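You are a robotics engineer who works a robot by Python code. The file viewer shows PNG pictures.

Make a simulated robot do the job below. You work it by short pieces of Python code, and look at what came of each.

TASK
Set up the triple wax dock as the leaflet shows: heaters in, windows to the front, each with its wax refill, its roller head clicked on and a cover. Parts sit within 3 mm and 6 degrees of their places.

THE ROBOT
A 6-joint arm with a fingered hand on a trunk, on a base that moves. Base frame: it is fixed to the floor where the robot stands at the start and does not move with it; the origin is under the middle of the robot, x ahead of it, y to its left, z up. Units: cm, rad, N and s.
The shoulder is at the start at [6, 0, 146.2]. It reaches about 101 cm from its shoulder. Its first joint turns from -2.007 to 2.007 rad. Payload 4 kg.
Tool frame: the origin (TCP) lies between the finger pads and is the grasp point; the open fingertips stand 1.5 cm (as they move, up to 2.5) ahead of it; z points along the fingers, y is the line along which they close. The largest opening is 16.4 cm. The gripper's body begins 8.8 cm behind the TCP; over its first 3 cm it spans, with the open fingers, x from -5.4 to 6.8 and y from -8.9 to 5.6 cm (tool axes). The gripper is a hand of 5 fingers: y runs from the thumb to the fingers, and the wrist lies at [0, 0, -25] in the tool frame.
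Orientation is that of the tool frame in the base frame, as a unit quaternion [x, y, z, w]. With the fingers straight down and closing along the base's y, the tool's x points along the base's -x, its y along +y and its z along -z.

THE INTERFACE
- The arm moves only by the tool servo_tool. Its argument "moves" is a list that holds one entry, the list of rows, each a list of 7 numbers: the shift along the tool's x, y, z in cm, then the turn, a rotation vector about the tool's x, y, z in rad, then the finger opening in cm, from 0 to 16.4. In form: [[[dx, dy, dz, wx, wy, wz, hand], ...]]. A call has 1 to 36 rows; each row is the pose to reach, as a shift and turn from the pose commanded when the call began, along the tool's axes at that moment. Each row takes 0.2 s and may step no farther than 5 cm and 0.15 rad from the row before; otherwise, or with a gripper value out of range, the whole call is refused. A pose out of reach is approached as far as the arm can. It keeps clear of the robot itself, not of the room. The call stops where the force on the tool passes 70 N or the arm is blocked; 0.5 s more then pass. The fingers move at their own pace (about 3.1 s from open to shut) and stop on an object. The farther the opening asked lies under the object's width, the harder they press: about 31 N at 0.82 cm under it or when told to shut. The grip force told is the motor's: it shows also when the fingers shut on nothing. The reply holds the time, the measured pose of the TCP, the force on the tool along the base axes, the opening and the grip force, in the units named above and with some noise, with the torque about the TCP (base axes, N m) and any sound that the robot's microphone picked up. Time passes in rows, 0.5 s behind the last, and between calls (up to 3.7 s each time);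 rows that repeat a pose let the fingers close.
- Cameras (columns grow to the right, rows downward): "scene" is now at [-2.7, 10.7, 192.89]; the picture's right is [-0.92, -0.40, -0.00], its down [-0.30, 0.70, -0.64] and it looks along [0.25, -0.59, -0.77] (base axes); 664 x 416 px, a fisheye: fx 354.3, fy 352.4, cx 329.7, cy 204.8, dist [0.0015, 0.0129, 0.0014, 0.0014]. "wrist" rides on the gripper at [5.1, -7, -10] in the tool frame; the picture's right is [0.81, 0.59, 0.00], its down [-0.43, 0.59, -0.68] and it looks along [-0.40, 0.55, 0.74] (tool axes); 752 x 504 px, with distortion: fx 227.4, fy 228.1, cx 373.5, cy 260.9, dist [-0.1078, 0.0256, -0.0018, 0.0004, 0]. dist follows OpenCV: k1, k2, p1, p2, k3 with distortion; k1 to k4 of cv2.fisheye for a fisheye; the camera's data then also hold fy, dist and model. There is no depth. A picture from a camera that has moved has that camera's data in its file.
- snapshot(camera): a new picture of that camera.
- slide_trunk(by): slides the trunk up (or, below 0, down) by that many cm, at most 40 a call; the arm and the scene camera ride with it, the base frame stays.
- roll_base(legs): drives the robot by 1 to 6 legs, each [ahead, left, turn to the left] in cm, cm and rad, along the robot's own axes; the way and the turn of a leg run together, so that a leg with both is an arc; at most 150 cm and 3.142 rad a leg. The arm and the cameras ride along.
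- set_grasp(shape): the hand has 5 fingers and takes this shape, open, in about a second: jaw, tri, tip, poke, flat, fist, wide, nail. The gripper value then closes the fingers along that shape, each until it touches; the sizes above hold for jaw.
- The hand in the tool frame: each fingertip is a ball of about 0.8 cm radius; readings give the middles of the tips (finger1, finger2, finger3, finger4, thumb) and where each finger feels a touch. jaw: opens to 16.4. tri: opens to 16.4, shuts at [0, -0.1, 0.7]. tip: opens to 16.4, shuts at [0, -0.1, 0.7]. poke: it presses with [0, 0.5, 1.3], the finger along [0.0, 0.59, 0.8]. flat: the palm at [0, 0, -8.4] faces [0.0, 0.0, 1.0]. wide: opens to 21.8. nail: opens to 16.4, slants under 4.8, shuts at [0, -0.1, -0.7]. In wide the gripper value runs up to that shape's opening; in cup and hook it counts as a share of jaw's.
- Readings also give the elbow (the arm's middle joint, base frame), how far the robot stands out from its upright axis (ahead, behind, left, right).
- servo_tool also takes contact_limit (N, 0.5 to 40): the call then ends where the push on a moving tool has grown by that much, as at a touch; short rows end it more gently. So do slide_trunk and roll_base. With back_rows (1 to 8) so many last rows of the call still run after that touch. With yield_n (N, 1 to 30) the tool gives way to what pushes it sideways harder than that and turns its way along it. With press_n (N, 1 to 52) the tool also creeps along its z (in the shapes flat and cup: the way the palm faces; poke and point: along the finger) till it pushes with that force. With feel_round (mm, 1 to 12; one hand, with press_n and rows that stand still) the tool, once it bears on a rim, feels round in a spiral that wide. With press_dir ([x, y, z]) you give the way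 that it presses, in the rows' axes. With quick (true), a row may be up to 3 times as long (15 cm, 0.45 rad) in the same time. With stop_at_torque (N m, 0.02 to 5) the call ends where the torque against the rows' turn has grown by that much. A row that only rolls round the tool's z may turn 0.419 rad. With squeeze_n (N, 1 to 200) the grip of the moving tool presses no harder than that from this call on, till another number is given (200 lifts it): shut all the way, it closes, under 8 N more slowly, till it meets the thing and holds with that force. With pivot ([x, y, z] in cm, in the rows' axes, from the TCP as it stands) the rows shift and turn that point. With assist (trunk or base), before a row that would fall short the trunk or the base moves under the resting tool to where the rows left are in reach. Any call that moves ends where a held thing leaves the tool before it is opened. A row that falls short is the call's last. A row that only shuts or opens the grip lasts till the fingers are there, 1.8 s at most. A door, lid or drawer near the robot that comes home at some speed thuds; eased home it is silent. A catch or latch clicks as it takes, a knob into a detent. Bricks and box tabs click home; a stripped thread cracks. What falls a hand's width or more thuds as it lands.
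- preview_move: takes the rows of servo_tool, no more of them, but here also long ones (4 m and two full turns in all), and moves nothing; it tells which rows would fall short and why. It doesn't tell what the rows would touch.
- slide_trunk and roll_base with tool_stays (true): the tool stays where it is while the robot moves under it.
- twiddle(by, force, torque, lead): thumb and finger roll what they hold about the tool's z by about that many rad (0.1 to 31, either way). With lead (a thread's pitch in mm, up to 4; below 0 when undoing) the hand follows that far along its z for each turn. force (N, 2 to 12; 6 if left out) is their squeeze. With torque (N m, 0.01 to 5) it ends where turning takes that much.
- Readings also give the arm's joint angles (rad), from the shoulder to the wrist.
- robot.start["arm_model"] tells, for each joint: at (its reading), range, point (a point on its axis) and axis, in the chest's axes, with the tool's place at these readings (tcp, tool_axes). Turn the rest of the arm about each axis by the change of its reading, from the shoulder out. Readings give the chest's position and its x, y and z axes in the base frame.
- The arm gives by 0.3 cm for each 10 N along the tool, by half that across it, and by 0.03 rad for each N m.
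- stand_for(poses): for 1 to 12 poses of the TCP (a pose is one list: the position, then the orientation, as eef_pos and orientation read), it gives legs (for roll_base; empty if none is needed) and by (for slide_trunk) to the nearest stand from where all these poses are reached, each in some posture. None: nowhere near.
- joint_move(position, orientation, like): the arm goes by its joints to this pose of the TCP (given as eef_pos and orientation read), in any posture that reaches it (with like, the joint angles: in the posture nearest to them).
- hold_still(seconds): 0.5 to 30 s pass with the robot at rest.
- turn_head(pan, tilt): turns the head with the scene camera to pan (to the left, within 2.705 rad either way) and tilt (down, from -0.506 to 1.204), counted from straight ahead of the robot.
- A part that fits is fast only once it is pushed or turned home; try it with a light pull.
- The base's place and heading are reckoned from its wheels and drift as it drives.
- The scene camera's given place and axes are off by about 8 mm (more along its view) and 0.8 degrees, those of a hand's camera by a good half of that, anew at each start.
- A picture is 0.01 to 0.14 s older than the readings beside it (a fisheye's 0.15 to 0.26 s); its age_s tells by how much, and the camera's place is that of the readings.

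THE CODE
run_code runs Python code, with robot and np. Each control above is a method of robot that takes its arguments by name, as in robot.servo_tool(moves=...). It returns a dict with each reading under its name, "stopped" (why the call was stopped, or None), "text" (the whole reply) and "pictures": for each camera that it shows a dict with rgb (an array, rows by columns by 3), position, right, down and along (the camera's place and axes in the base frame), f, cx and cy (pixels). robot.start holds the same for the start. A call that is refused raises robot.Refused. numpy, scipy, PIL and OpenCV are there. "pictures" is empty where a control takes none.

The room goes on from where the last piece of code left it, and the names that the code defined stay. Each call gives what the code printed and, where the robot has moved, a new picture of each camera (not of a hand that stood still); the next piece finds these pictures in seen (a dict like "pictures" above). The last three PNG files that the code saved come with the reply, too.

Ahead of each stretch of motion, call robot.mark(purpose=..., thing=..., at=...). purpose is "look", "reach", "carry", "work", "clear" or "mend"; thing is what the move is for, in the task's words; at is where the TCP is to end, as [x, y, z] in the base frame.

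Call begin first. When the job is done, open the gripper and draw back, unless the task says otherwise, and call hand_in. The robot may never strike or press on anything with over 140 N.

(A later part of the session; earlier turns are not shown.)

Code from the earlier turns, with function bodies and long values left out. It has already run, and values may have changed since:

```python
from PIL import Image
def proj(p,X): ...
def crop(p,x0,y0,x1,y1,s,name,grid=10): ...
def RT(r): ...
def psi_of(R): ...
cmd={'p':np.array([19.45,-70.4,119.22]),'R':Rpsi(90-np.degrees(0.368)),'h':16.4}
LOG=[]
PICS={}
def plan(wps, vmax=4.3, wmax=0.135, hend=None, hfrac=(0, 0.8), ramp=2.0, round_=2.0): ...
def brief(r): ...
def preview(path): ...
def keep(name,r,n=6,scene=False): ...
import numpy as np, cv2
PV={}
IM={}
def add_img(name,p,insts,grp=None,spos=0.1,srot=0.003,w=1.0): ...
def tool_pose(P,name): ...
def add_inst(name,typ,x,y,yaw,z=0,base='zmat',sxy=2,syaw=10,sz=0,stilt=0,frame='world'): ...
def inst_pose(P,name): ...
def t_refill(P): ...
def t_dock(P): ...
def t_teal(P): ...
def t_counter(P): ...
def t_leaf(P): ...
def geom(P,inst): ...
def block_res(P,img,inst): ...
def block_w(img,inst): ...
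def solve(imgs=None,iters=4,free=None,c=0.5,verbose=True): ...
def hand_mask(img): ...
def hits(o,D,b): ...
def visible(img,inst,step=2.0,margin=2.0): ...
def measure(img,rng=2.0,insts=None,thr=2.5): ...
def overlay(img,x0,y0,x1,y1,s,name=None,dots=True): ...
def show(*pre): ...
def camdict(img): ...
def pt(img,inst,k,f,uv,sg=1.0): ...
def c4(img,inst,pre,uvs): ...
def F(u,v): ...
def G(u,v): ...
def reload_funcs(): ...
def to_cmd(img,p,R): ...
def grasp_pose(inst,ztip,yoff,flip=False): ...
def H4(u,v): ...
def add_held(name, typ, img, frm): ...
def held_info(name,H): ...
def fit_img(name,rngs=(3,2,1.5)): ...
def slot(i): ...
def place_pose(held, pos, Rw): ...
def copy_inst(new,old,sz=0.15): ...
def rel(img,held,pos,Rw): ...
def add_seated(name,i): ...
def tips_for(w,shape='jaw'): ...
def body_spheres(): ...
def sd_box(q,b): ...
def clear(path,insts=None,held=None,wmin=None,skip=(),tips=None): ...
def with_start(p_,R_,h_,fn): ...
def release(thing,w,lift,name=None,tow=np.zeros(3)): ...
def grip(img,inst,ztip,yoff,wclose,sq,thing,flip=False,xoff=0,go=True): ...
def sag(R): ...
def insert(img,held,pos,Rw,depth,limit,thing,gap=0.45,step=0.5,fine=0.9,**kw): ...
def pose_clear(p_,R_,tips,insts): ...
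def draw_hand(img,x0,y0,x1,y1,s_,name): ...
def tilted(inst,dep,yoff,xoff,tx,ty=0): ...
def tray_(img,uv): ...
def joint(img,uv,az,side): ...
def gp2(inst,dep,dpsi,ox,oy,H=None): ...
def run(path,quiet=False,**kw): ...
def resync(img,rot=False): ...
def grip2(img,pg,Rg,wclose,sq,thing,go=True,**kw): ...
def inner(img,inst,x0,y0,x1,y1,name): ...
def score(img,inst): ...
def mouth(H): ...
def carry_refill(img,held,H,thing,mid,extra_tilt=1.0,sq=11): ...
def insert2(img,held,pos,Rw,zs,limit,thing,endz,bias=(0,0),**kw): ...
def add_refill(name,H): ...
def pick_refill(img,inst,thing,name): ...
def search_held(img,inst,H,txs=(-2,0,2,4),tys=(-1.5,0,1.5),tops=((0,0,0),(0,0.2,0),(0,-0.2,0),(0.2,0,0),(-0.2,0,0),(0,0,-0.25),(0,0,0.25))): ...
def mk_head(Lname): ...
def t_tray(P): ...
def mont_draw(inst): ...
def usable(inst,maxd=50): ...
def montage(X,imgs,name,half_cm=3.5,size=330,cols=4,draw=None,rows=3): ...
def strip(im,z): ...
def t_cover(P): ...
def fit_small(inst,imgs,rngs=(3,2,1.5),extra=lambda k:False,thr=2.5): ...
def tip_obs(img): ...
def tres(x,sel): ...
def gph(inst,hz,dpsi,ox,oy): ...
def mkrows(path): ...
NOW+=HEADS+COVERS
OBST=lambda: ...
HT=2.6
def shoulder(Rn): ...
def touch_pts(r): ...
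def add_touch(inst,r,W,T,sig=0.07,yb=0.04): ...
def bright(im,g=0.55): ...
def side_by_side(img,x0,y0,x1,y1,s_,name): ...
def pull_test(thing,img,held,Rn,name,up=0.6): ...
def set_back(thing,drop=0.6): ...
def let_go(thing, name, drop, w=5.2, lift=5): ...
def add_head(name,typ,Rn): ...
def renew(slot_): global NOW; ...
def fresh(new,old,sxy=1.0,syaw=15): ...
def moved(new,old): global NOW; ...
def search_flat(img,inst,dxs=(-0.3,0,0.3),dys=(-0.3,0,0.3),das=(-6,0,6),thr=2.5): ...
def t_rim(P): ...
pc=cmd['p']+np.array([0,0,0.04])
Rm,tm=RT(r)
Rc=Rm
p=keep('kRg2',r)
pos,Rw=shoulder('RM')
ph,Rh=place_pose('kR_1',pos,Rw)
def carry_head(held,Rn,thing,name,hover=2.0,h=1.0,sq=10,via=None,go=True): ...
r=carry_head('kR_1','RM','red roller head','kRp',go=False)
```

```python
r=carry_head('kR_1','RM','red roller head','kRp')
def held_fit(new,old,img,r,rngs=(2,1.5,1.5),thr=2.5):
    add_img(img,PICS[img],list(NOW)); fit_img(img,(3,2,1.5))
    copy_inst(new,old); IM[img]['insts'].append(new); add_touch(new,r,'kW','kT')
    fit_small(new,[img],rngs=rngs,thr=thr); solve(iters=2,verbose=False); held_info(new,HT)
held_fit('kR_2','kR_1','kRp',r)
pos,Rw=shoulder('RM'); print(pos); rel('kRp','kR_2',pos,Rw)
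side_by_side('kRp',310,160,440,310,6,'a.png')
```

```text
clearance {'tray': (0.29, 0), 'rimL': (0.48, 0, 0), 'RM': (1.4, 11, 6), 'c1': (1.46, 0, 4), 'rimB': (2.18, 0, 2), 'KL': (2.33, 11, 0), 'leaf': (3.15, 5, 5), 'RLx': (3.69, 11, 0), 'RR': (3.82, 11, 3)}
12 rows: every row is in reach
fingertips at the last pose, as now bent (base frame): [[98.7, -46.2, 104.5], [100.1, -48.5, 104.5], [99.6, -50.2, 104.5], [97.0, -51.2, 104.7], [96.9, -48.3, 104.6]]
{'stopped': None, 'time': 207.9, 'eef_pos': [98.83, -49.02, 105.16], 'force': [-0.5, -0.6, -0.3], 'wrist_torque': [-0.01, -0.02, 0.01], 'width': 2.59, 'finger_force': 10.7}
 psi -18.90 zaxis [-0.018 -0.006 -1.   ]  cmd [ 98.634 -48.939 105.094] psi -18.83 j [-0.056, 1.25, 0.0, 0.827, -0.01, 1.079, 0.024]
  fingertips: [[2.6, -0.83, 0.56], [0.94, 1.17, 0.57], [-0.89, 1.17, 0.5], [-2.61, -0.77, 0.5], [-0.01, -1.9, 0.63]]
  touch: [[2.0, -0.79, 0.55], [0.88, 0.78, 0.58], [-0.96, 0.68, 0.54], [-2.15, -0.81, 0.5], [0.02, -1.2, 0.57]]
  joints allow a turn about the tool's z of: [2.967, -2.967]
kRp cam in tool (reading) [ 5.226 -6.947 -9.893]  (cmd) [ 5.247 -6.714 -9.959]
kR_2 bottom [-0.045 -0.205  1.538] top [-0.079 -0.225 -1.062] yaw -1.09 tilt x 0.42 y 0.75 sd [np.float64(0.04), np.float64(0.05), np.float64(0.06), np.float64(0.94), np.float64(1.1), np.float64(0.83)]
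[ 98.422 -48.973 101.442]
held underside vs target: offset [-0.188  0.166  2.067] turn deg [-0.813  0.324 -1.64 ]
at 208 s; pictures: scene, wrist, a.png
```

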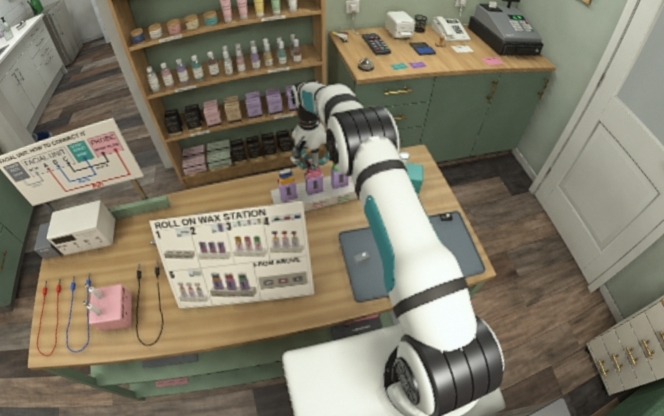

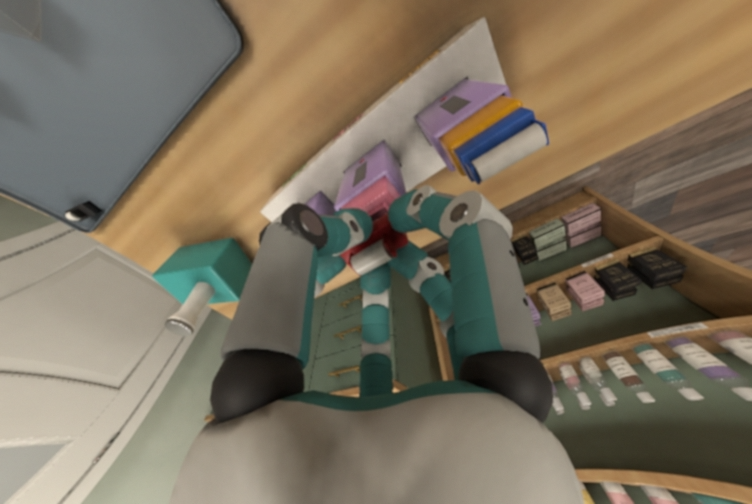

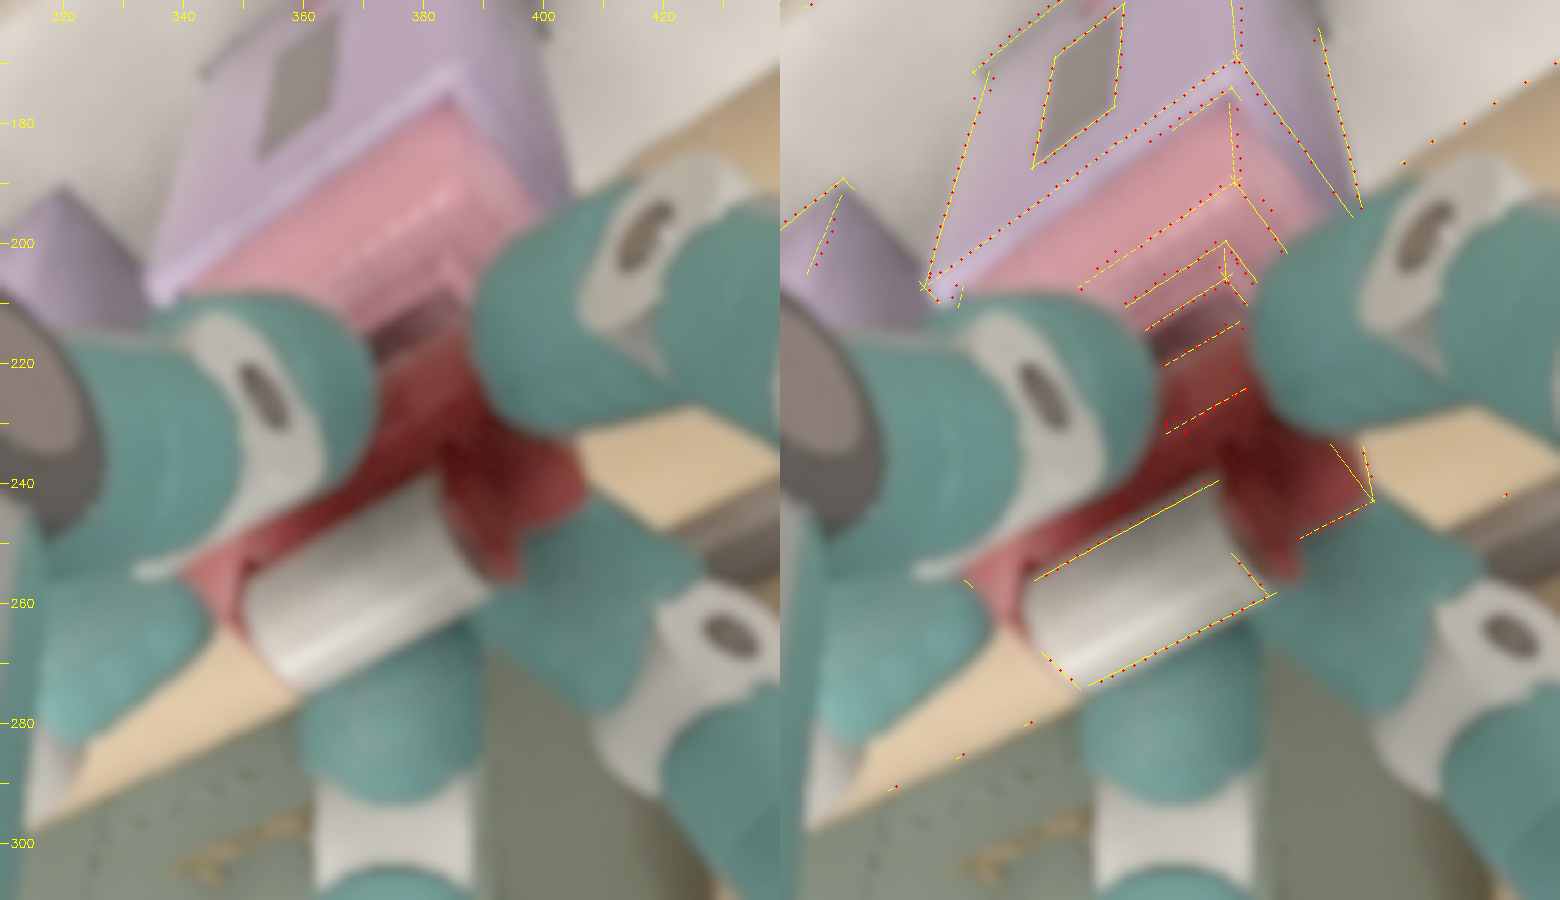

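```python
PV['kR_2.3']=-0.4
r=insert2('kRp','kR_2',pos,Rw,[1.75,1.5,1.3,1.1,0.95,0.8,0.65,0.5,0.35,0.2,0.05,-0.1,-0.25,-0.4],4,'red roller head',0.5)
p=keep('kRs',r)
held_fit('kR_3','kR_2','kRs',r,rngs=(1.5,1.5))
pos,Rw=shoulder('RM'); rel('kRs','kR_3',pos,Rw)
side_by_side('kRs',310,160,440,310,6,'a.png')
```

```text
14 rows: every row is in reach
fingertips at the last pose, as now bent (base frame): [[98.4, -46.3, 102.0], [99.8, -48.6, 102.1], [99.3, -50.3, 102.2], [96.8, -51.3, 102.2], [96.7, -48.5, 102.1]]
{'stopped': "stopped in row 13: the force on the tool changed by as much as was asked; the commanded pose now lies on the row's line, as far along as the tool got", 'time': 210.9, 'eef_pos': [98.43, -48.97, 103.42], 'force': [0.4, 0.2, 1.2], 'wrist_torque': [-0.03, -0.05, 0.03], 'width': 2.58, 'finger_force': 10.3}
 psi -17.82 zaxis [-0.005 -0.014 -1.   ]  cmd [ 98.43 -48.97 103.42] psi -17.88 j [-0.054, 1.253, 0.0, 0.867, -0.017, 1.019, 0.01]
  fingertips: [[2.66, -0.88, 0.58], [0.94, 1.17, 0.57], [-0.87, 1.25, 0.51], [-2.6, -0.81, 0.65], [-0.03, -1.72, 0.59]]
  touch: [[2.05, -0.89, 0.58], [0.97, 0.7, 0.59], [-0.85, 0.72, 0.54], [-2.06, -0.8, 0.63], [-0.02, -1.28, 0.56]]
  joints allow a turn about the tool's z of: [2.967, -2.967]
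  stopped in row 13: the force on the tool changed by as much as was asked; the commanded pose now lies on the row's line, as far along as the tool got
 sunk by -0.44
kRs cam in tool (reading) [ 5.173 -6.998 -9.931]  (cmd) [ 5.165 -6.993 -9.939]
kR_3 bottom [-0.022 -0.24   1.521] top [-0.071 -0.227 -1.079] yaw -1.29 tilt x -0.30 y 1.06 sd [np.float64(0.04), np.float64(0.05), np.float64(0.06), np.float64(0.92), np.float64(1.11), np.float64(0.8)]
held underside vs target: offset [ 0.063 -0.106  0.381] turn deg [-0.528  0.318 -0.967]
at 211 s; pictures: scene, wrist, a.png
```

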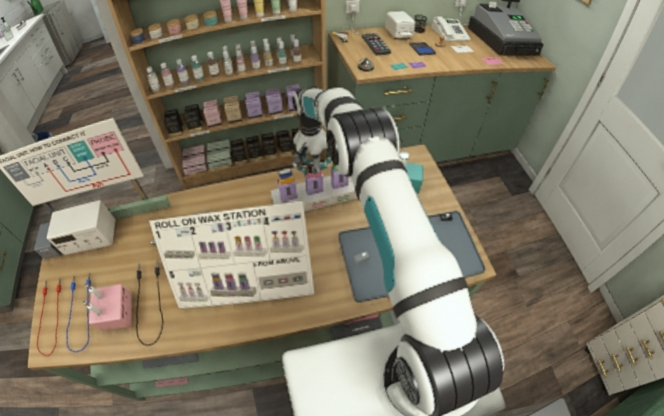

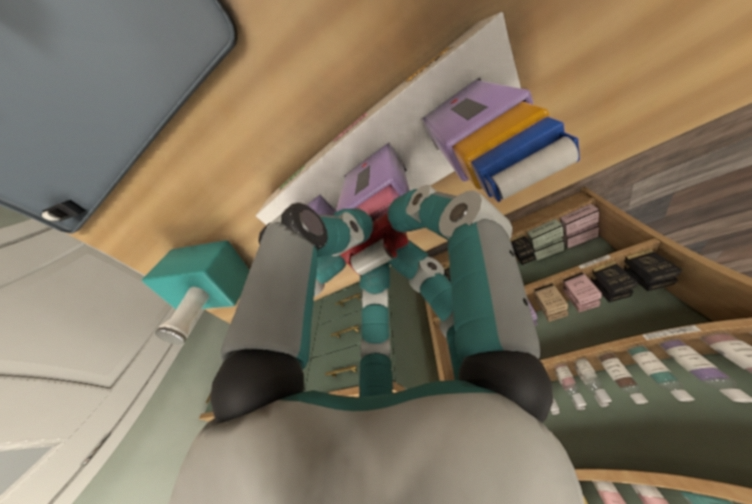

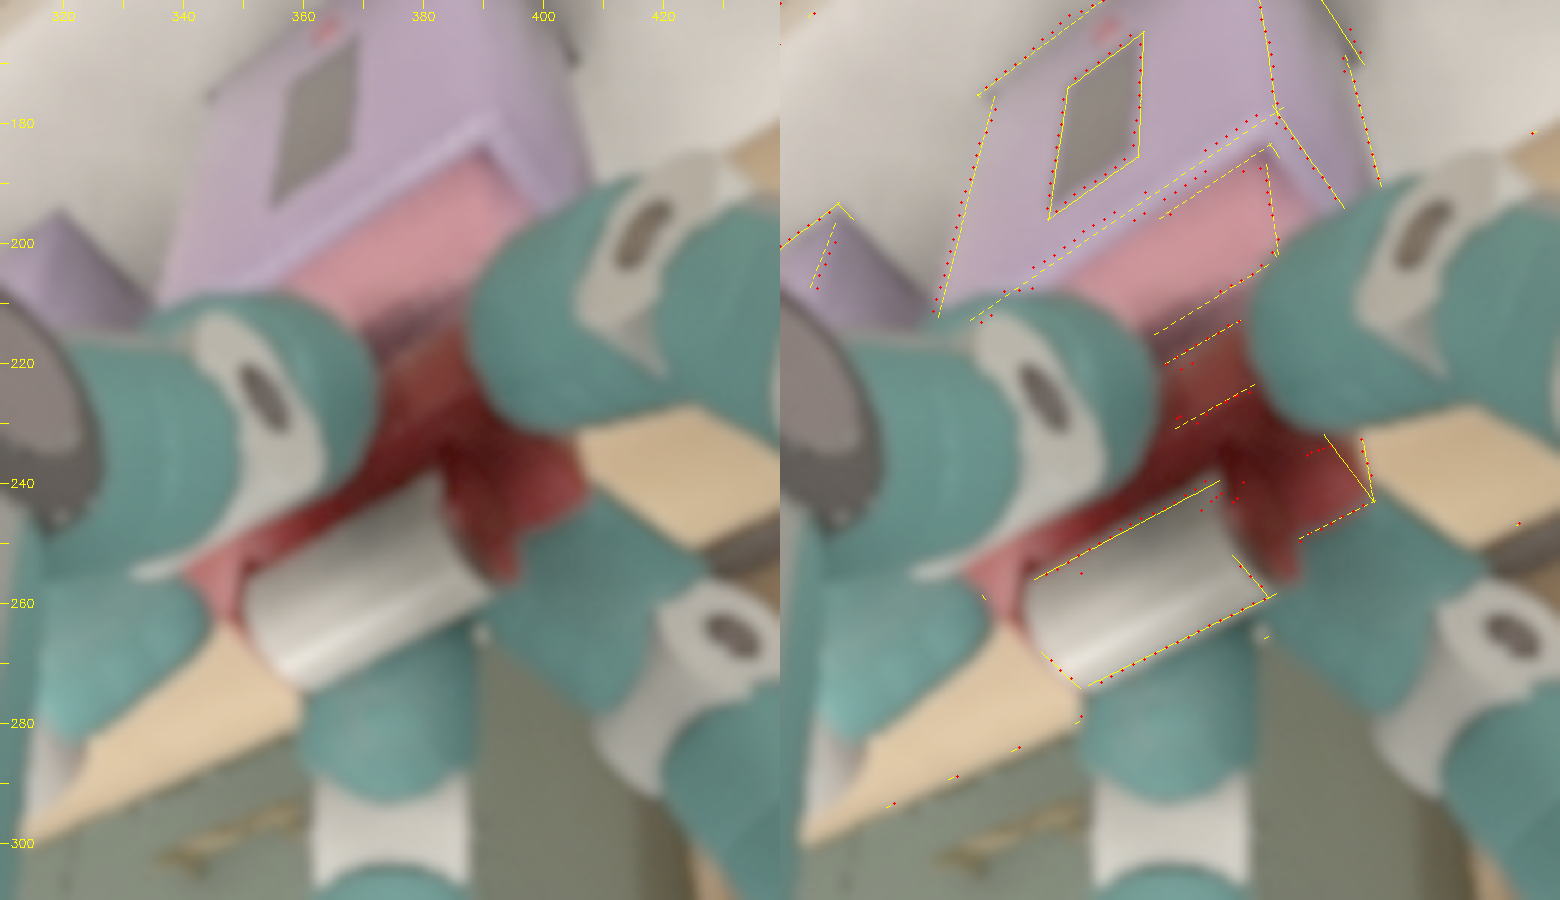

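```python
def press(img,thing,name,depth=1.42,limit=16,sq=15,step=0.12,exp=0.45):
    resync(img); p0=cmd['p'].copy()
    robot.mark(purpose='work',thing=thing,at=(p0+[0,0,-exp]).tolist())
    r=run([(p0+[0,0,-z],cmd['R'],cmd['h']) for z in np.arange(0.1,depth,step)],contact_limit=limit,squeeze_n=sq); keep(name,r); return r
r=press('kRs','red roller head','kRc')
held_fit('kR_4','kR_3','kRc',r,rngs=(2,1.5))
pos,Rw=shoulder('RM'); rel('kRc','kR_4',pos,Rw)
side_by_side('kRc',310,160,440,310,6,'a.png')
```

```text
{'stopped': None, 'time': 213.4, 'eef_pos': [98.58, -49.11, 102.76], 'force': [1.7, -1.0, 12.4], 'wrist_torque': [0.02, 0.07, 0.01], 'width': 2.76, 'finger_force': 15.2}
 psi -17.98 zaxis [ 0.    -0.017 -1.   ]  cmd [ 98.536 -49.023 102.049] psi -17.88 j [-0.054, 1.272, 0.0, 0.848, -0.017, 1.014, 0.01]
  fingertips: [[2.51, -0.84, 0.51], [0.89, 1.2, 0.49], [-0.89, 1.23, 0.42], [-2.63, -0.81, 0.45], [-0.03, -1.72, 0.59]]
  touch: [[1.99, -0.87, 0.57], [0.94, 0.62, 0.45], [-0.91, 0.57, 0.47], [-2.08, -0.95, 0.62], [-0.03, -1.29, 0.46]]
  joints allow a turn about the tool's z of: [2.967, -2.967]
  heard: snap
kRc cam in tool (reading) [  5.148  -6.873 -10.063]  (cmd) [  5.1    -6.845 -10.729]
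kR_4 bottom [-0.028 -0.25   1.394] top [-0.118 -0.293 -1.205] yaw -1.00 tilt x 0.93 y 2.00 sd [np.float64(0.04), np.float64(0.06), np.float64(0.06), np.float64(0.98), np.float64(1.36), np.float64(0.87)]
held underside vs target: offset [ 0.055  0.007 -0.07 ] turn deg [ 1.001  1.392 -0.737]
at 213 s; pictures: scene, wrist, a.png
```

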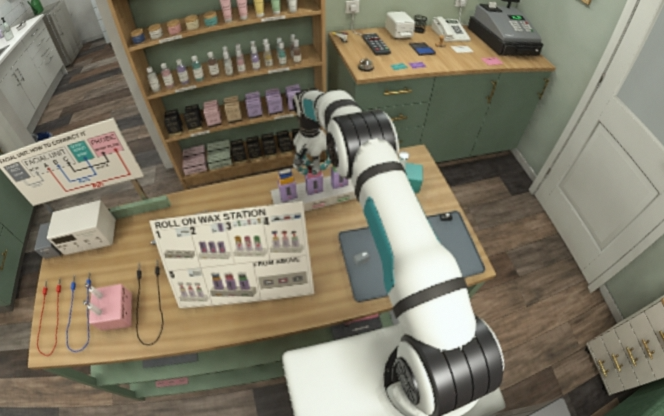

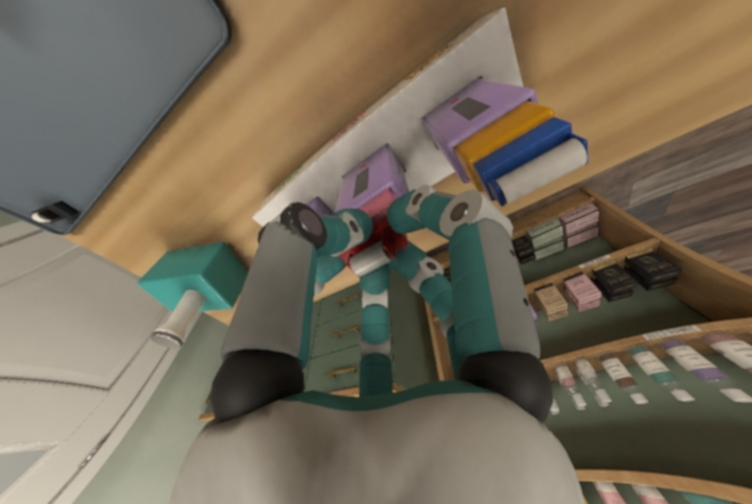

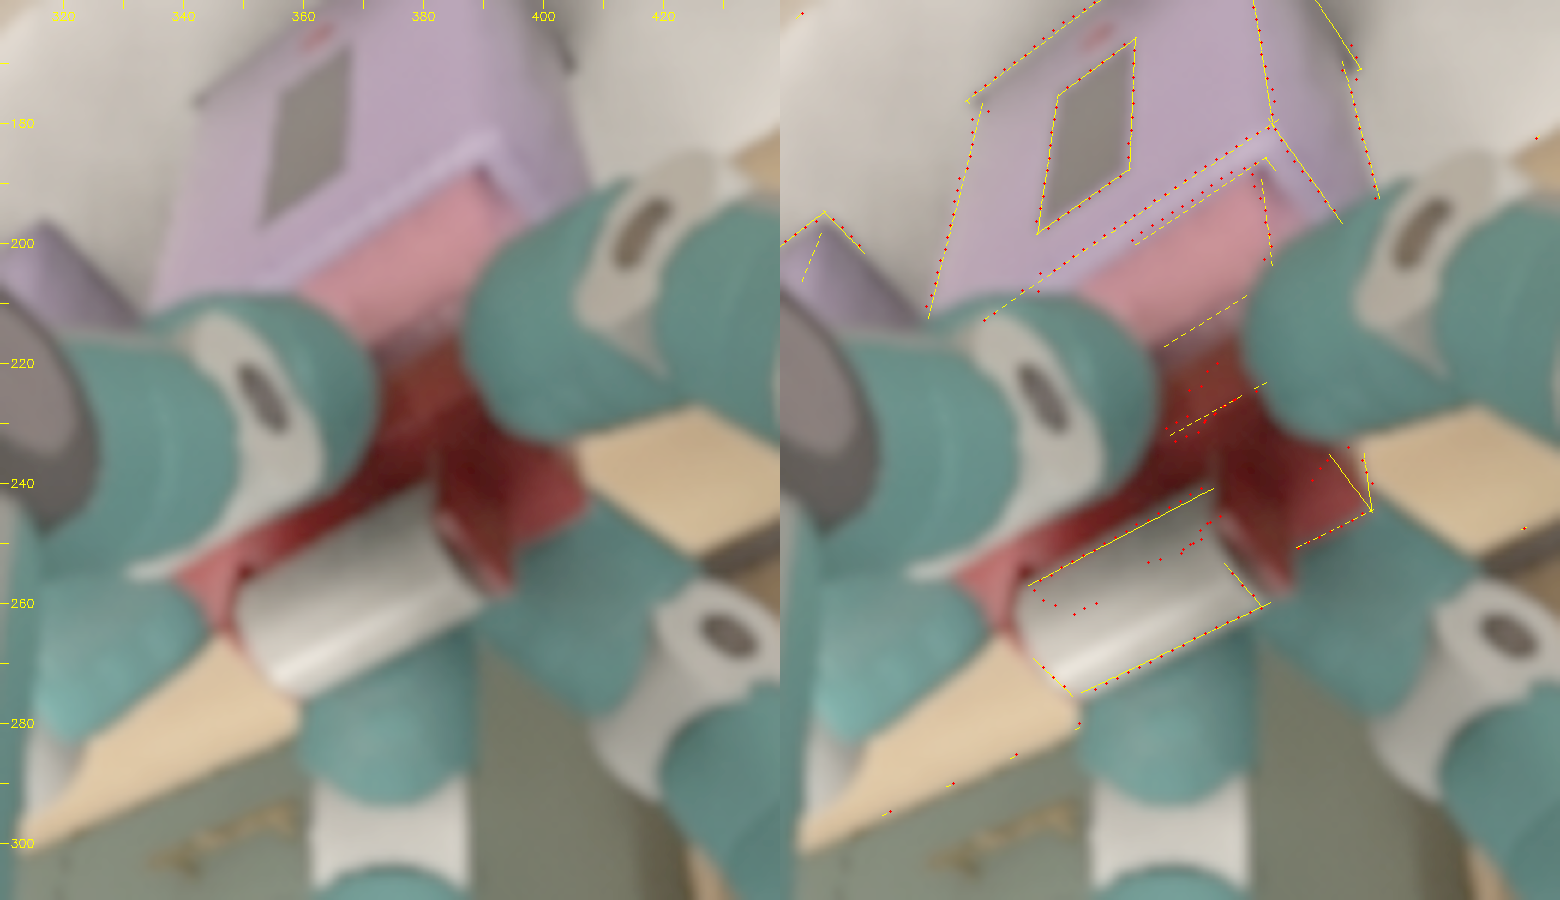

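```python
def pull2(thing,img,Rn,name,up=0.65,skip=()):
    R_,t_=tool_pose(PV,img); pc=cmd['p'].copy(); top=np.array([pc[0],pc[1],t_[2]+up]); 
    robot.mark(purpose='work',thing=thing,at=top.tolist())
    r=run([(pc+(top-pc)*f,cmd['R'],cmd['h']) for f in(0.25,0.5,0.7,0.85,1,1,1)]); p=keep(name,r)
    add_img(name,p,[i for i in NOW if i!=Rn and i not in skip]); fit_img(name,(3,1.5))
    print(' hand rose by',(tool_pose(PV,name)[1]-t_).round(2))
    Image.fromarray(bright(np.hstack([crop(IM[img]['p'],330,165,425,290,8,None),crop(p,330,165,425,290,8,None)]))).save('a.png')
    return r
r=pull2('red roller head','kRc','RM','kRt',up=0.75)
```

```text
{'stopped': None, 'time': 214.9, 'eef_pos': [98.49, -49.02, 103.58], 'force': [0.9, 0.4, -0.7], 'wrist_torque': [0.07, -0.06, 0.01], 'width': 2.7, 'finger_force': 14.6}
 psi -17.98 zaxis [-0.004 -0.018 -1.   ]  cmd [ 98.536 -49.023 103.528] psi -17.88 j [-0.054, 1.244, 0.0, 0.876, -0.017, 1.016, 0.01]
  mean force: [0.22, 0.22, -1.27]
  fingertips: [[2.51, -0.84, 0.51], [0.87, 1.29, 0.61], [-0.89, 1.23, 0.42], [-2.63, -0.81, 0.45], [-0.01, -1.87, 0.58]]
  touch: [[2.03, -0.91, 0.51], [0.92, 0.73, 0.66], [-0.91, 0.62, 0.52], [-2.12, -0.89, 0.53], [0.0, -1.32, 0.62]]
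  joints allow a turn about the tool's z of: [2.967, -2.967]
kRt cam in tool (reading) [ 5.047 -6.939 -9.945]  (cmd) [ 5.087 -6.985 -9.97 ]
 hand rose by [-0.14  0.07  0.81]
at 215 s; pictures: scene, wrist, a.png
```

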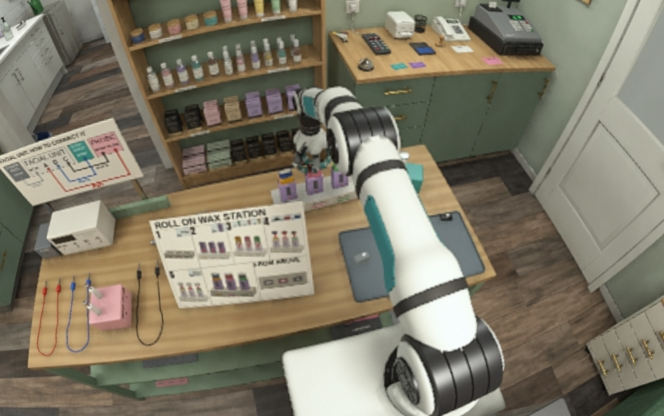

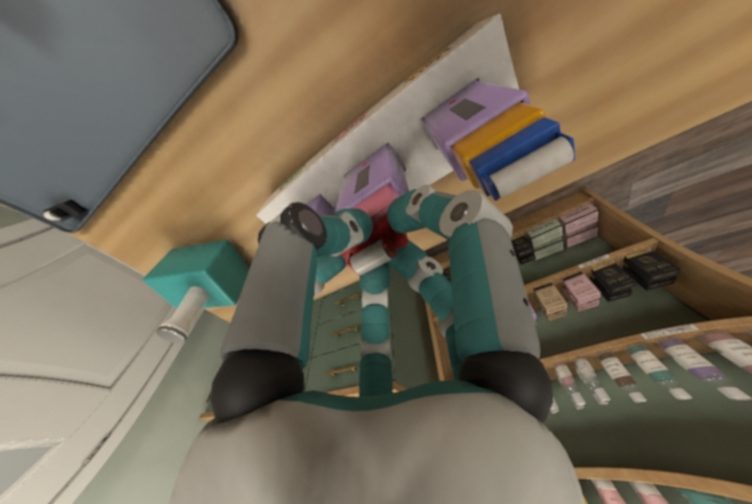

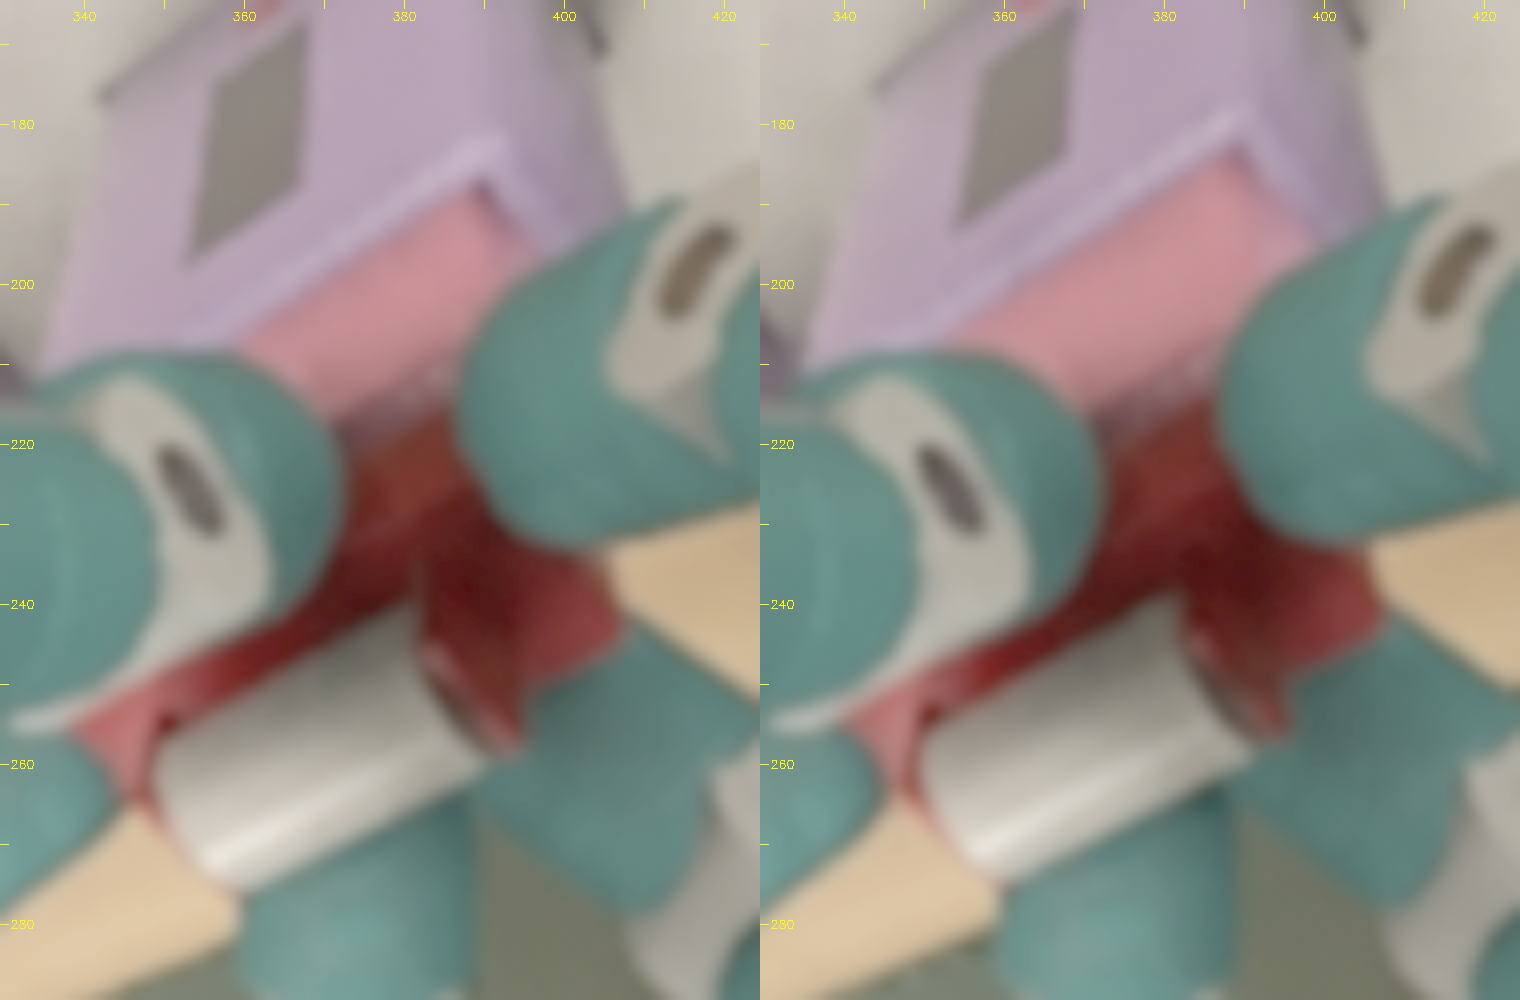

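```python
def ortho(img,c,half,z,size=500,yaw=-23.3):
    p=camdict(img); a_=np.radians(yaw); Y=np.array([np.cos(a_),np.sin(a_),0]); X=np.array([np.sin(a_),-np.cos(a_),0])
    g=np.linspace(-half,half,size); U,V_=np.meshgrid(g,-g); P_=np.array([c[0],c[1],z])+U[...,None]*X+V_[...,None]*Y
    uv=proj(p,P_.reshape(-1,3)).astype(np.float32).reshape(size,size,2)
    t=np.ascontiguousarray(bright(cv2.remap(p['rgb'],uv[...,0],uv[...,1],cv2.INTER_CUBIC)))
    for k in range(-int(half),int(half)+1):
        q=int((k+half)/(2*half)*(size-1)); cv2.line(t,(q,0),(q,6),(255,255,0),1); cv2.line(t,(0,q),(6,q),(255,255,0),1)
        if k%2==0: cv2.putText(t,str(k),(q-5,20),0,0.4,(255,255,0),1); cv2.putText(t,str(-k),(8,q+4),0,0.4,(255,255,0),1)
    cv2.putText(t,img,(30,size-8),0,0.5,(255,255,0),1); return t
ims=usable('kBlack',32); print(ims)
c=inst_pose(PV,'kBlack')[1]
sel=[i for i in ims if i in('kBh','kBd','kRp','kRh','rGg','RGr')] or ims[:6]
ts=[ortho(i,c,8,PV['zmat']+0.8) for i in sel]
while len(ts)%3: ts.append(ts[0]*0)
Image.fromarray(np.vstack([np.hstack(ts[i:i+3]) for i in range(0,len(ts),3)])).save('a.png')
```

```text
['hCg', 'hBg', 'rOg', 'kBh', 'kBd', 'kBg']
at 215 s; pictures: a.png
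```

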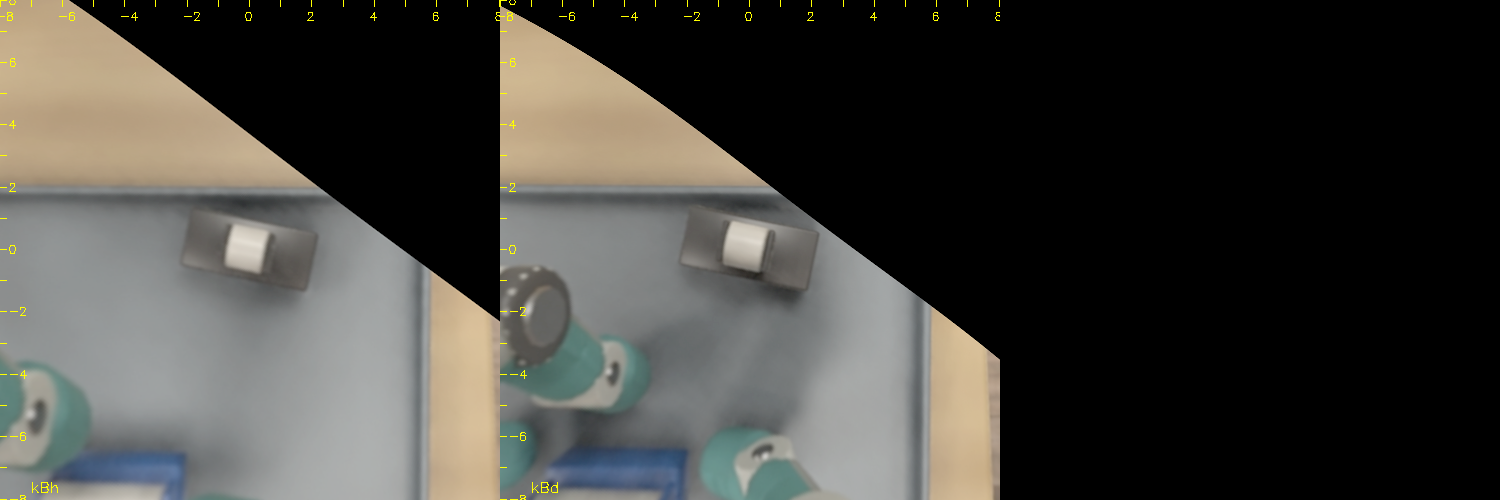

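```python
Xt=np.array([np.sin(np.radians(-23.3)),-np.cos(np.radians(-23.3)),0]); q=c+5.3*Xt
add_inst('rimR','rim',q[0],q[1],-113.3,sxy=0,syaw=0)
OBST=lambda:NOW+['rimB','rimL','rimR']
def leave_to(drop,w,lift,target,Rt_,hend,thing,nxt,name,via=None,go=True,skip=(),vmax=4.0,above=5.0):
    # lower the part back to its seat, open, lift, and go on to hover over the next part
    p0=cmd['p'].copy(); R0=cmd['R']; p1=p0+[0,0,-drop]
    A_=([(p0+[0,0,-drop*0.5],R0,cmd['h']),(p1,R0,cmd['h']),(p1,R0,cmd['h'])] if drop else [])+[(p1,R0,w)]
    dirn=(target-p1)*[1,1,0]; dirn/=np.linalg.norm(dirn)
    wps=[(p1+[0,0,lift],R0),(p1+[0,0,lift+0.5]+dirn*8,R0)]+(via or [])+[(target+[0,0,above]-dirn*2,Rt_),(target,Rt_)]
    B_=with_start(p1,R0,w,lambda:plan(wps,vmax=vmax,hend=hend,hfrac=(0.3,0.7)))
    with_start(p1,R0,w,lambda:clear(B_,OBST(),skip=skip))
    if not preview(A_+B_) or not go: return None
    robot.mark(purpose='clear',thing=thing,at=(p1+[0,0,lift]).tolist())
    r=run(A_,quiet=True)
    if r['stopped']: brief(r); return r
    robot.mark(purpose='reach',thing=nxt,at=target.tolist())
    r=run(B_); keep(name,r); return r
Hn,Rn=renew('M'); add_head('KM','headR',Rn); NOW.append('KM')
pg,Rg=gph('kBlack',1.75,0,0,-0.6)
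r=leave_to(0.68,5.2,5,pg+[0,0,4.0],Rg,4.7,'red roller head','black roller head','kKh',go=False)
```

```text
clearance {'KM': (0.31, 0, 0), 'RMx': (0.67, 0, 0), 'KL': (1.43, 0, 0), 'RLx': (2.2, 0, 0), 'RR': (2.22, 0, 3), 'HMx': (2.8, 0, 0), 'kBlack': (2.83, 15, 2), 'HLx': (3.91, 0, 0), 'HR': (3.94, 0, 3)}
20 rows: every row is in reach
fingertips at the last pose, as now bent (base frame): [[64.9, -78.0, 92.5], [65.7, -80.5, 92.4], [64.7, -82.0, 92.5], [62.1, -82.2, 92.5], [62.8, -79.5, 92.4]]
at 215 s; pictures: scene, wrist
```

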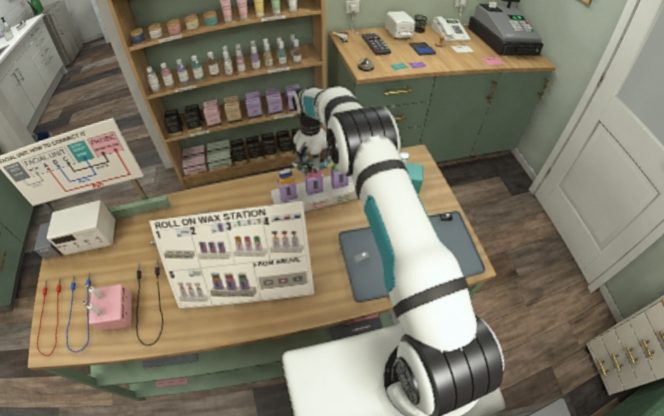

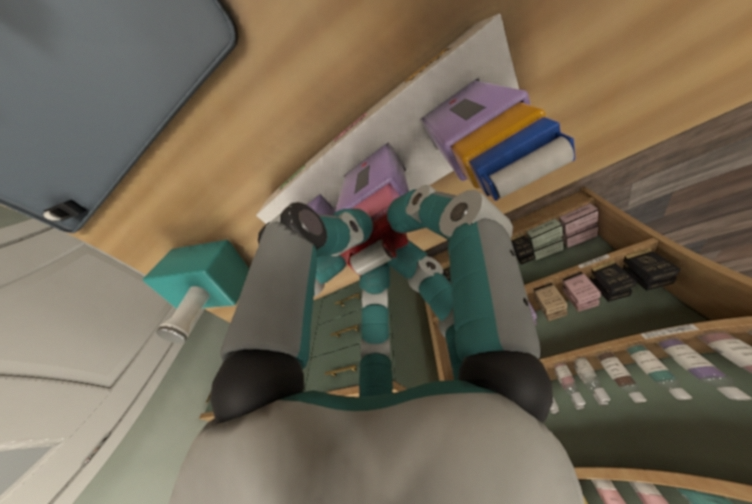

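```python
p=let_go('red roller head','KRr',0.68,w=5.2,lift=5)
add_img('KRr',p,list(NOW)); fit_img('KRr',(3,2,1.5)); show('KM','RMx','HMx','KL','RLx')
side_by_side('KRr',300,130,460,290,5,'a.png')
```

```text
{'stopped': None, 'time': 217.9, 'eef_pos': [98.45, -49.06, 107.77], 'force': [-1.1, 0.1, -0.7], 'wrist_torque': [-0.03, 0.01, 0.02], 'width': 5.26, 'finger_force': 0.1}
 psi -17.98 zaxis [-0.003 -0.002 -1.   ]  cmd [ 98.536 -49.023 107.848] psi -17.88 j [-0.051, 1.171, 0.0, 0.904, -0.002, 1.065, -0.003]
  fingertips: [[3.2, -1.13, 0.6], [1.91, 2.64, 0.72], [-2.02, 2.8, 0.66], [-3.2, -0.99, 0.68], [0.08, -3.41, 0.6]]
  joints allow a turn about the tool's z of: [2.967, -2.967]
KRr cam in tool (reading) [  5.19   -6.965 -10.09 ]  (cmd) [  5.173  -7.003 -10.012]
KM.0=0.021(0.03) KM.1=0.009(0.03) KM.2=0.028(0.07) KM.3=-0.465(0.97) KM.4=-0.014(0.46) KM.5=-0.091(0.42)
RMx.0=0.023(0.05) RMx.1=-0.013(0.05) RMx.2=-0.000(0.03) RMx.3=-1.057(0.84) RMx.4=0.037(0.24) RMx.5=0.038(0.23)
HMx.0=0.029(0.03) HMx.1=0.035(0.03) HMx.2=0.000(0.01) HMx.3=-0.374(0.52) HMx.4=0.068(0.17) HMx.5=0.057(0.17)
KL.0=0.009(0.01) KL.1=-0.002(0.02) KL.2=0.100(0.03) KL.3=-0.373(0.34) KL.4=-0.513(0.34) KL.5=0.066(0.25)
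RLx.0=0.019(0.04) RLx.1=-0.003(0.04) RLx.2=-0.022(0.02) RLx.3=-0.273(0.31) RLx.4=-0.123(0.21) RLx.5=-0.018(0.19)
at 218 s; pictures: scene, wrist, a.png
```

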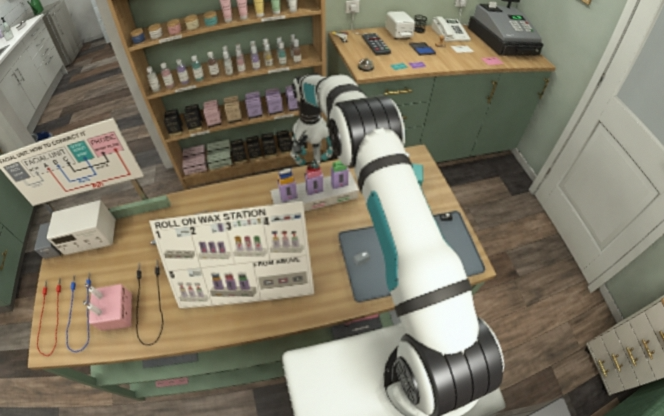

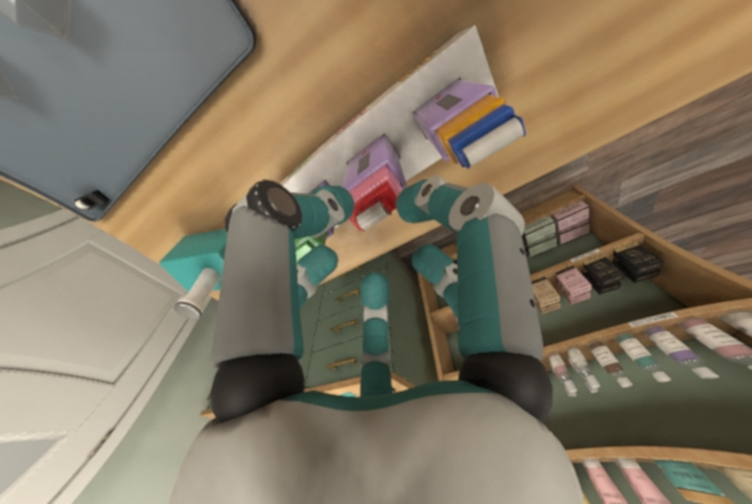

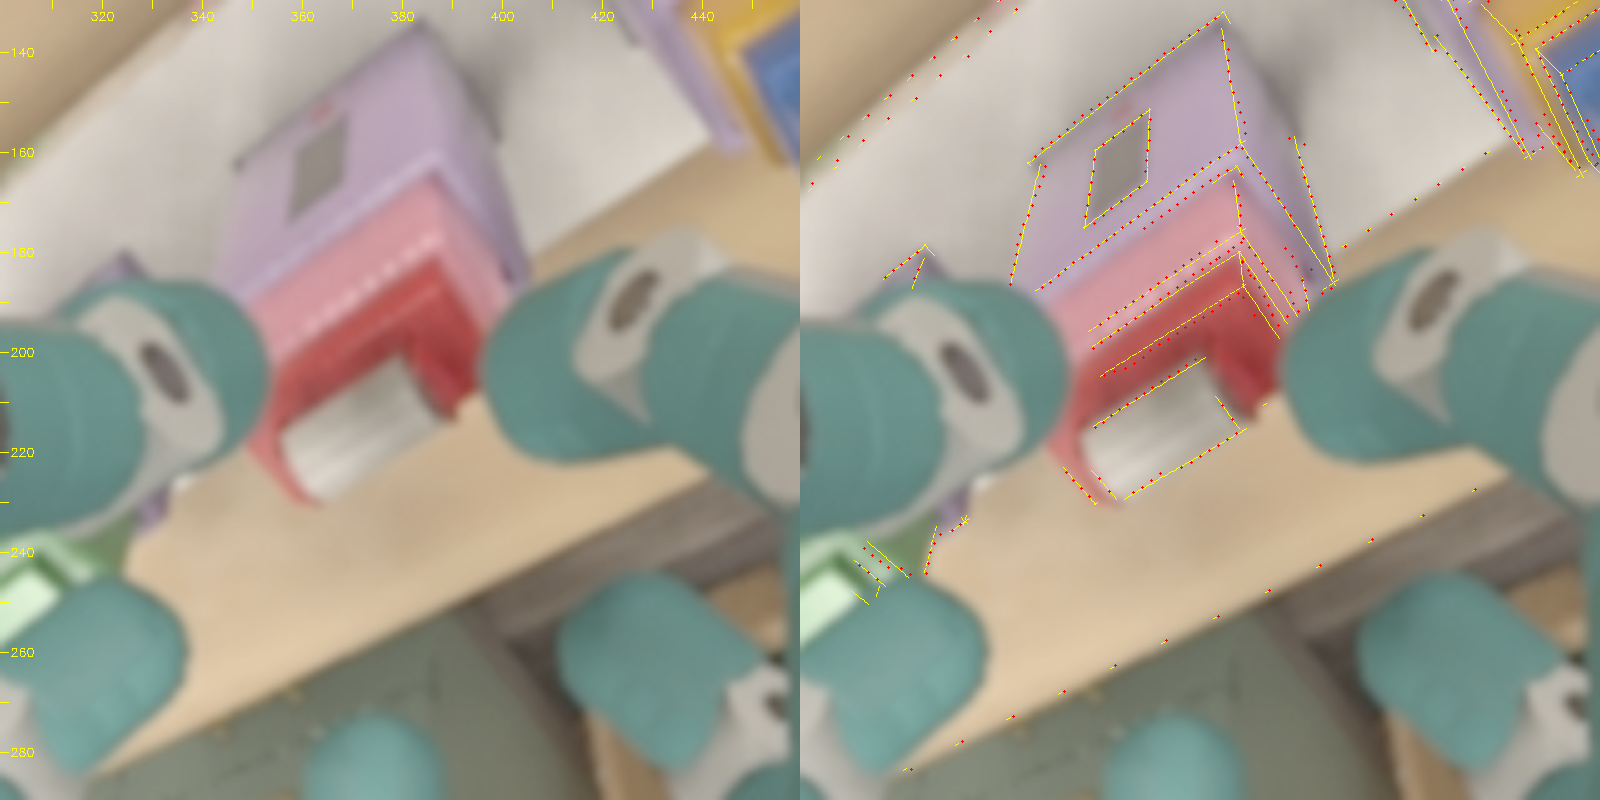

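```python
def reach_to(target,Rt_,hend,thing,name,via=None,go=True,skip=(),vmax=4.2,above=5.0,lead=8):
    p1=cmd['p']; R0=cmd['R']; dirn=(target-p1)*[1,1,0]; dirn/=np.linalg.norm(dirn)
    wps=[(p1+[0,0,0.5]+dirn*lead,R0)]+(via or [])+[(target+[0,0,above]-dirn*2,Rt_),(target,Rt_)]
    B_=plan(wps,vmax=vmax,hend=hend,hfrac=(0.3,0.5)); clear(B_,OBST(),skip=skip)
    if not preview(B_) or not go: return None
    robot.mark(purpose='reach',thing=thing,at=target.tolist())
    r=run(B_); keep(name,r); return r
pg,Rg=gph('kBlack',1.8,0,0,-0.6)
r=reach_to(pg+[0,0,4.0],Rg,4.85,'black roller head','kKh')
add_img('kKh',PICS['kKh'],list(NOW)); fit_img('kKh',(3,2,1.5)); show('kBlack'); print(tool_pose(PV,'kKh'))
side_by_side('kKh',300,140,460,300,5,'a.png')
```

```text
clearance {'KM': (2.54, 1, 1), 'kBlack': (2.91, 13, 2)}
14 rows: every row is in reach
fingertips at the last pose, as now bent (base frame): [[65.2, -77.3, 92.4], [67.6, -80.5, 92.3], [65.4, -83.8, 92.3], [61.6, -82.6, 92.3], [61.5, -78.6, 92.4]]
{'stopped': None, 'time': 221.8, 'eef_pos': [64.15, -80.57, 92.88], 'force': [0.5, 0.0, 0.0], 'wrist_torque': [-0.03, 0.01, -0.02], 'width': 4.83, 'finger_force': 0.1}
 psi -35.33 zaxis [ 0.001  0.003 -1.   ]  cmd [ 64.397 -80.578  92.993] psi -35.43 j [0.646, 1.241, 0.0, 1.211, 0.005, 0.688, -0.398]
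  fingertips: [[3.08, -1.01, 0.72], [1.9, 2.62, 0.7], [-1.88, 2.57, 0.59], [-3.02, -1.06, 0.72], [-0.01, -3.27, 0.7]]
  joints allow a turn about the tool's z of: [3.316, -2.618]
kKh cam in tool (reading) [  5.198  -6.91  -10.06 ]  (cmd) [ 5.023 -7.116 -9.967]
kBlack.0=64.883(0.03) kBlack.1=-80.929(0.03) kBlack.3=-35.411(0.16)
(array([[ 0.579,  0.815,  0.001],
       [ 0.815, -0.579,  0.002],
       [ 0.002,  0.   , -1.   ]]), array([ 64.229, -80.534,  92.86 ]))
at 222 s; pictures: scene, wrist, a.png
```

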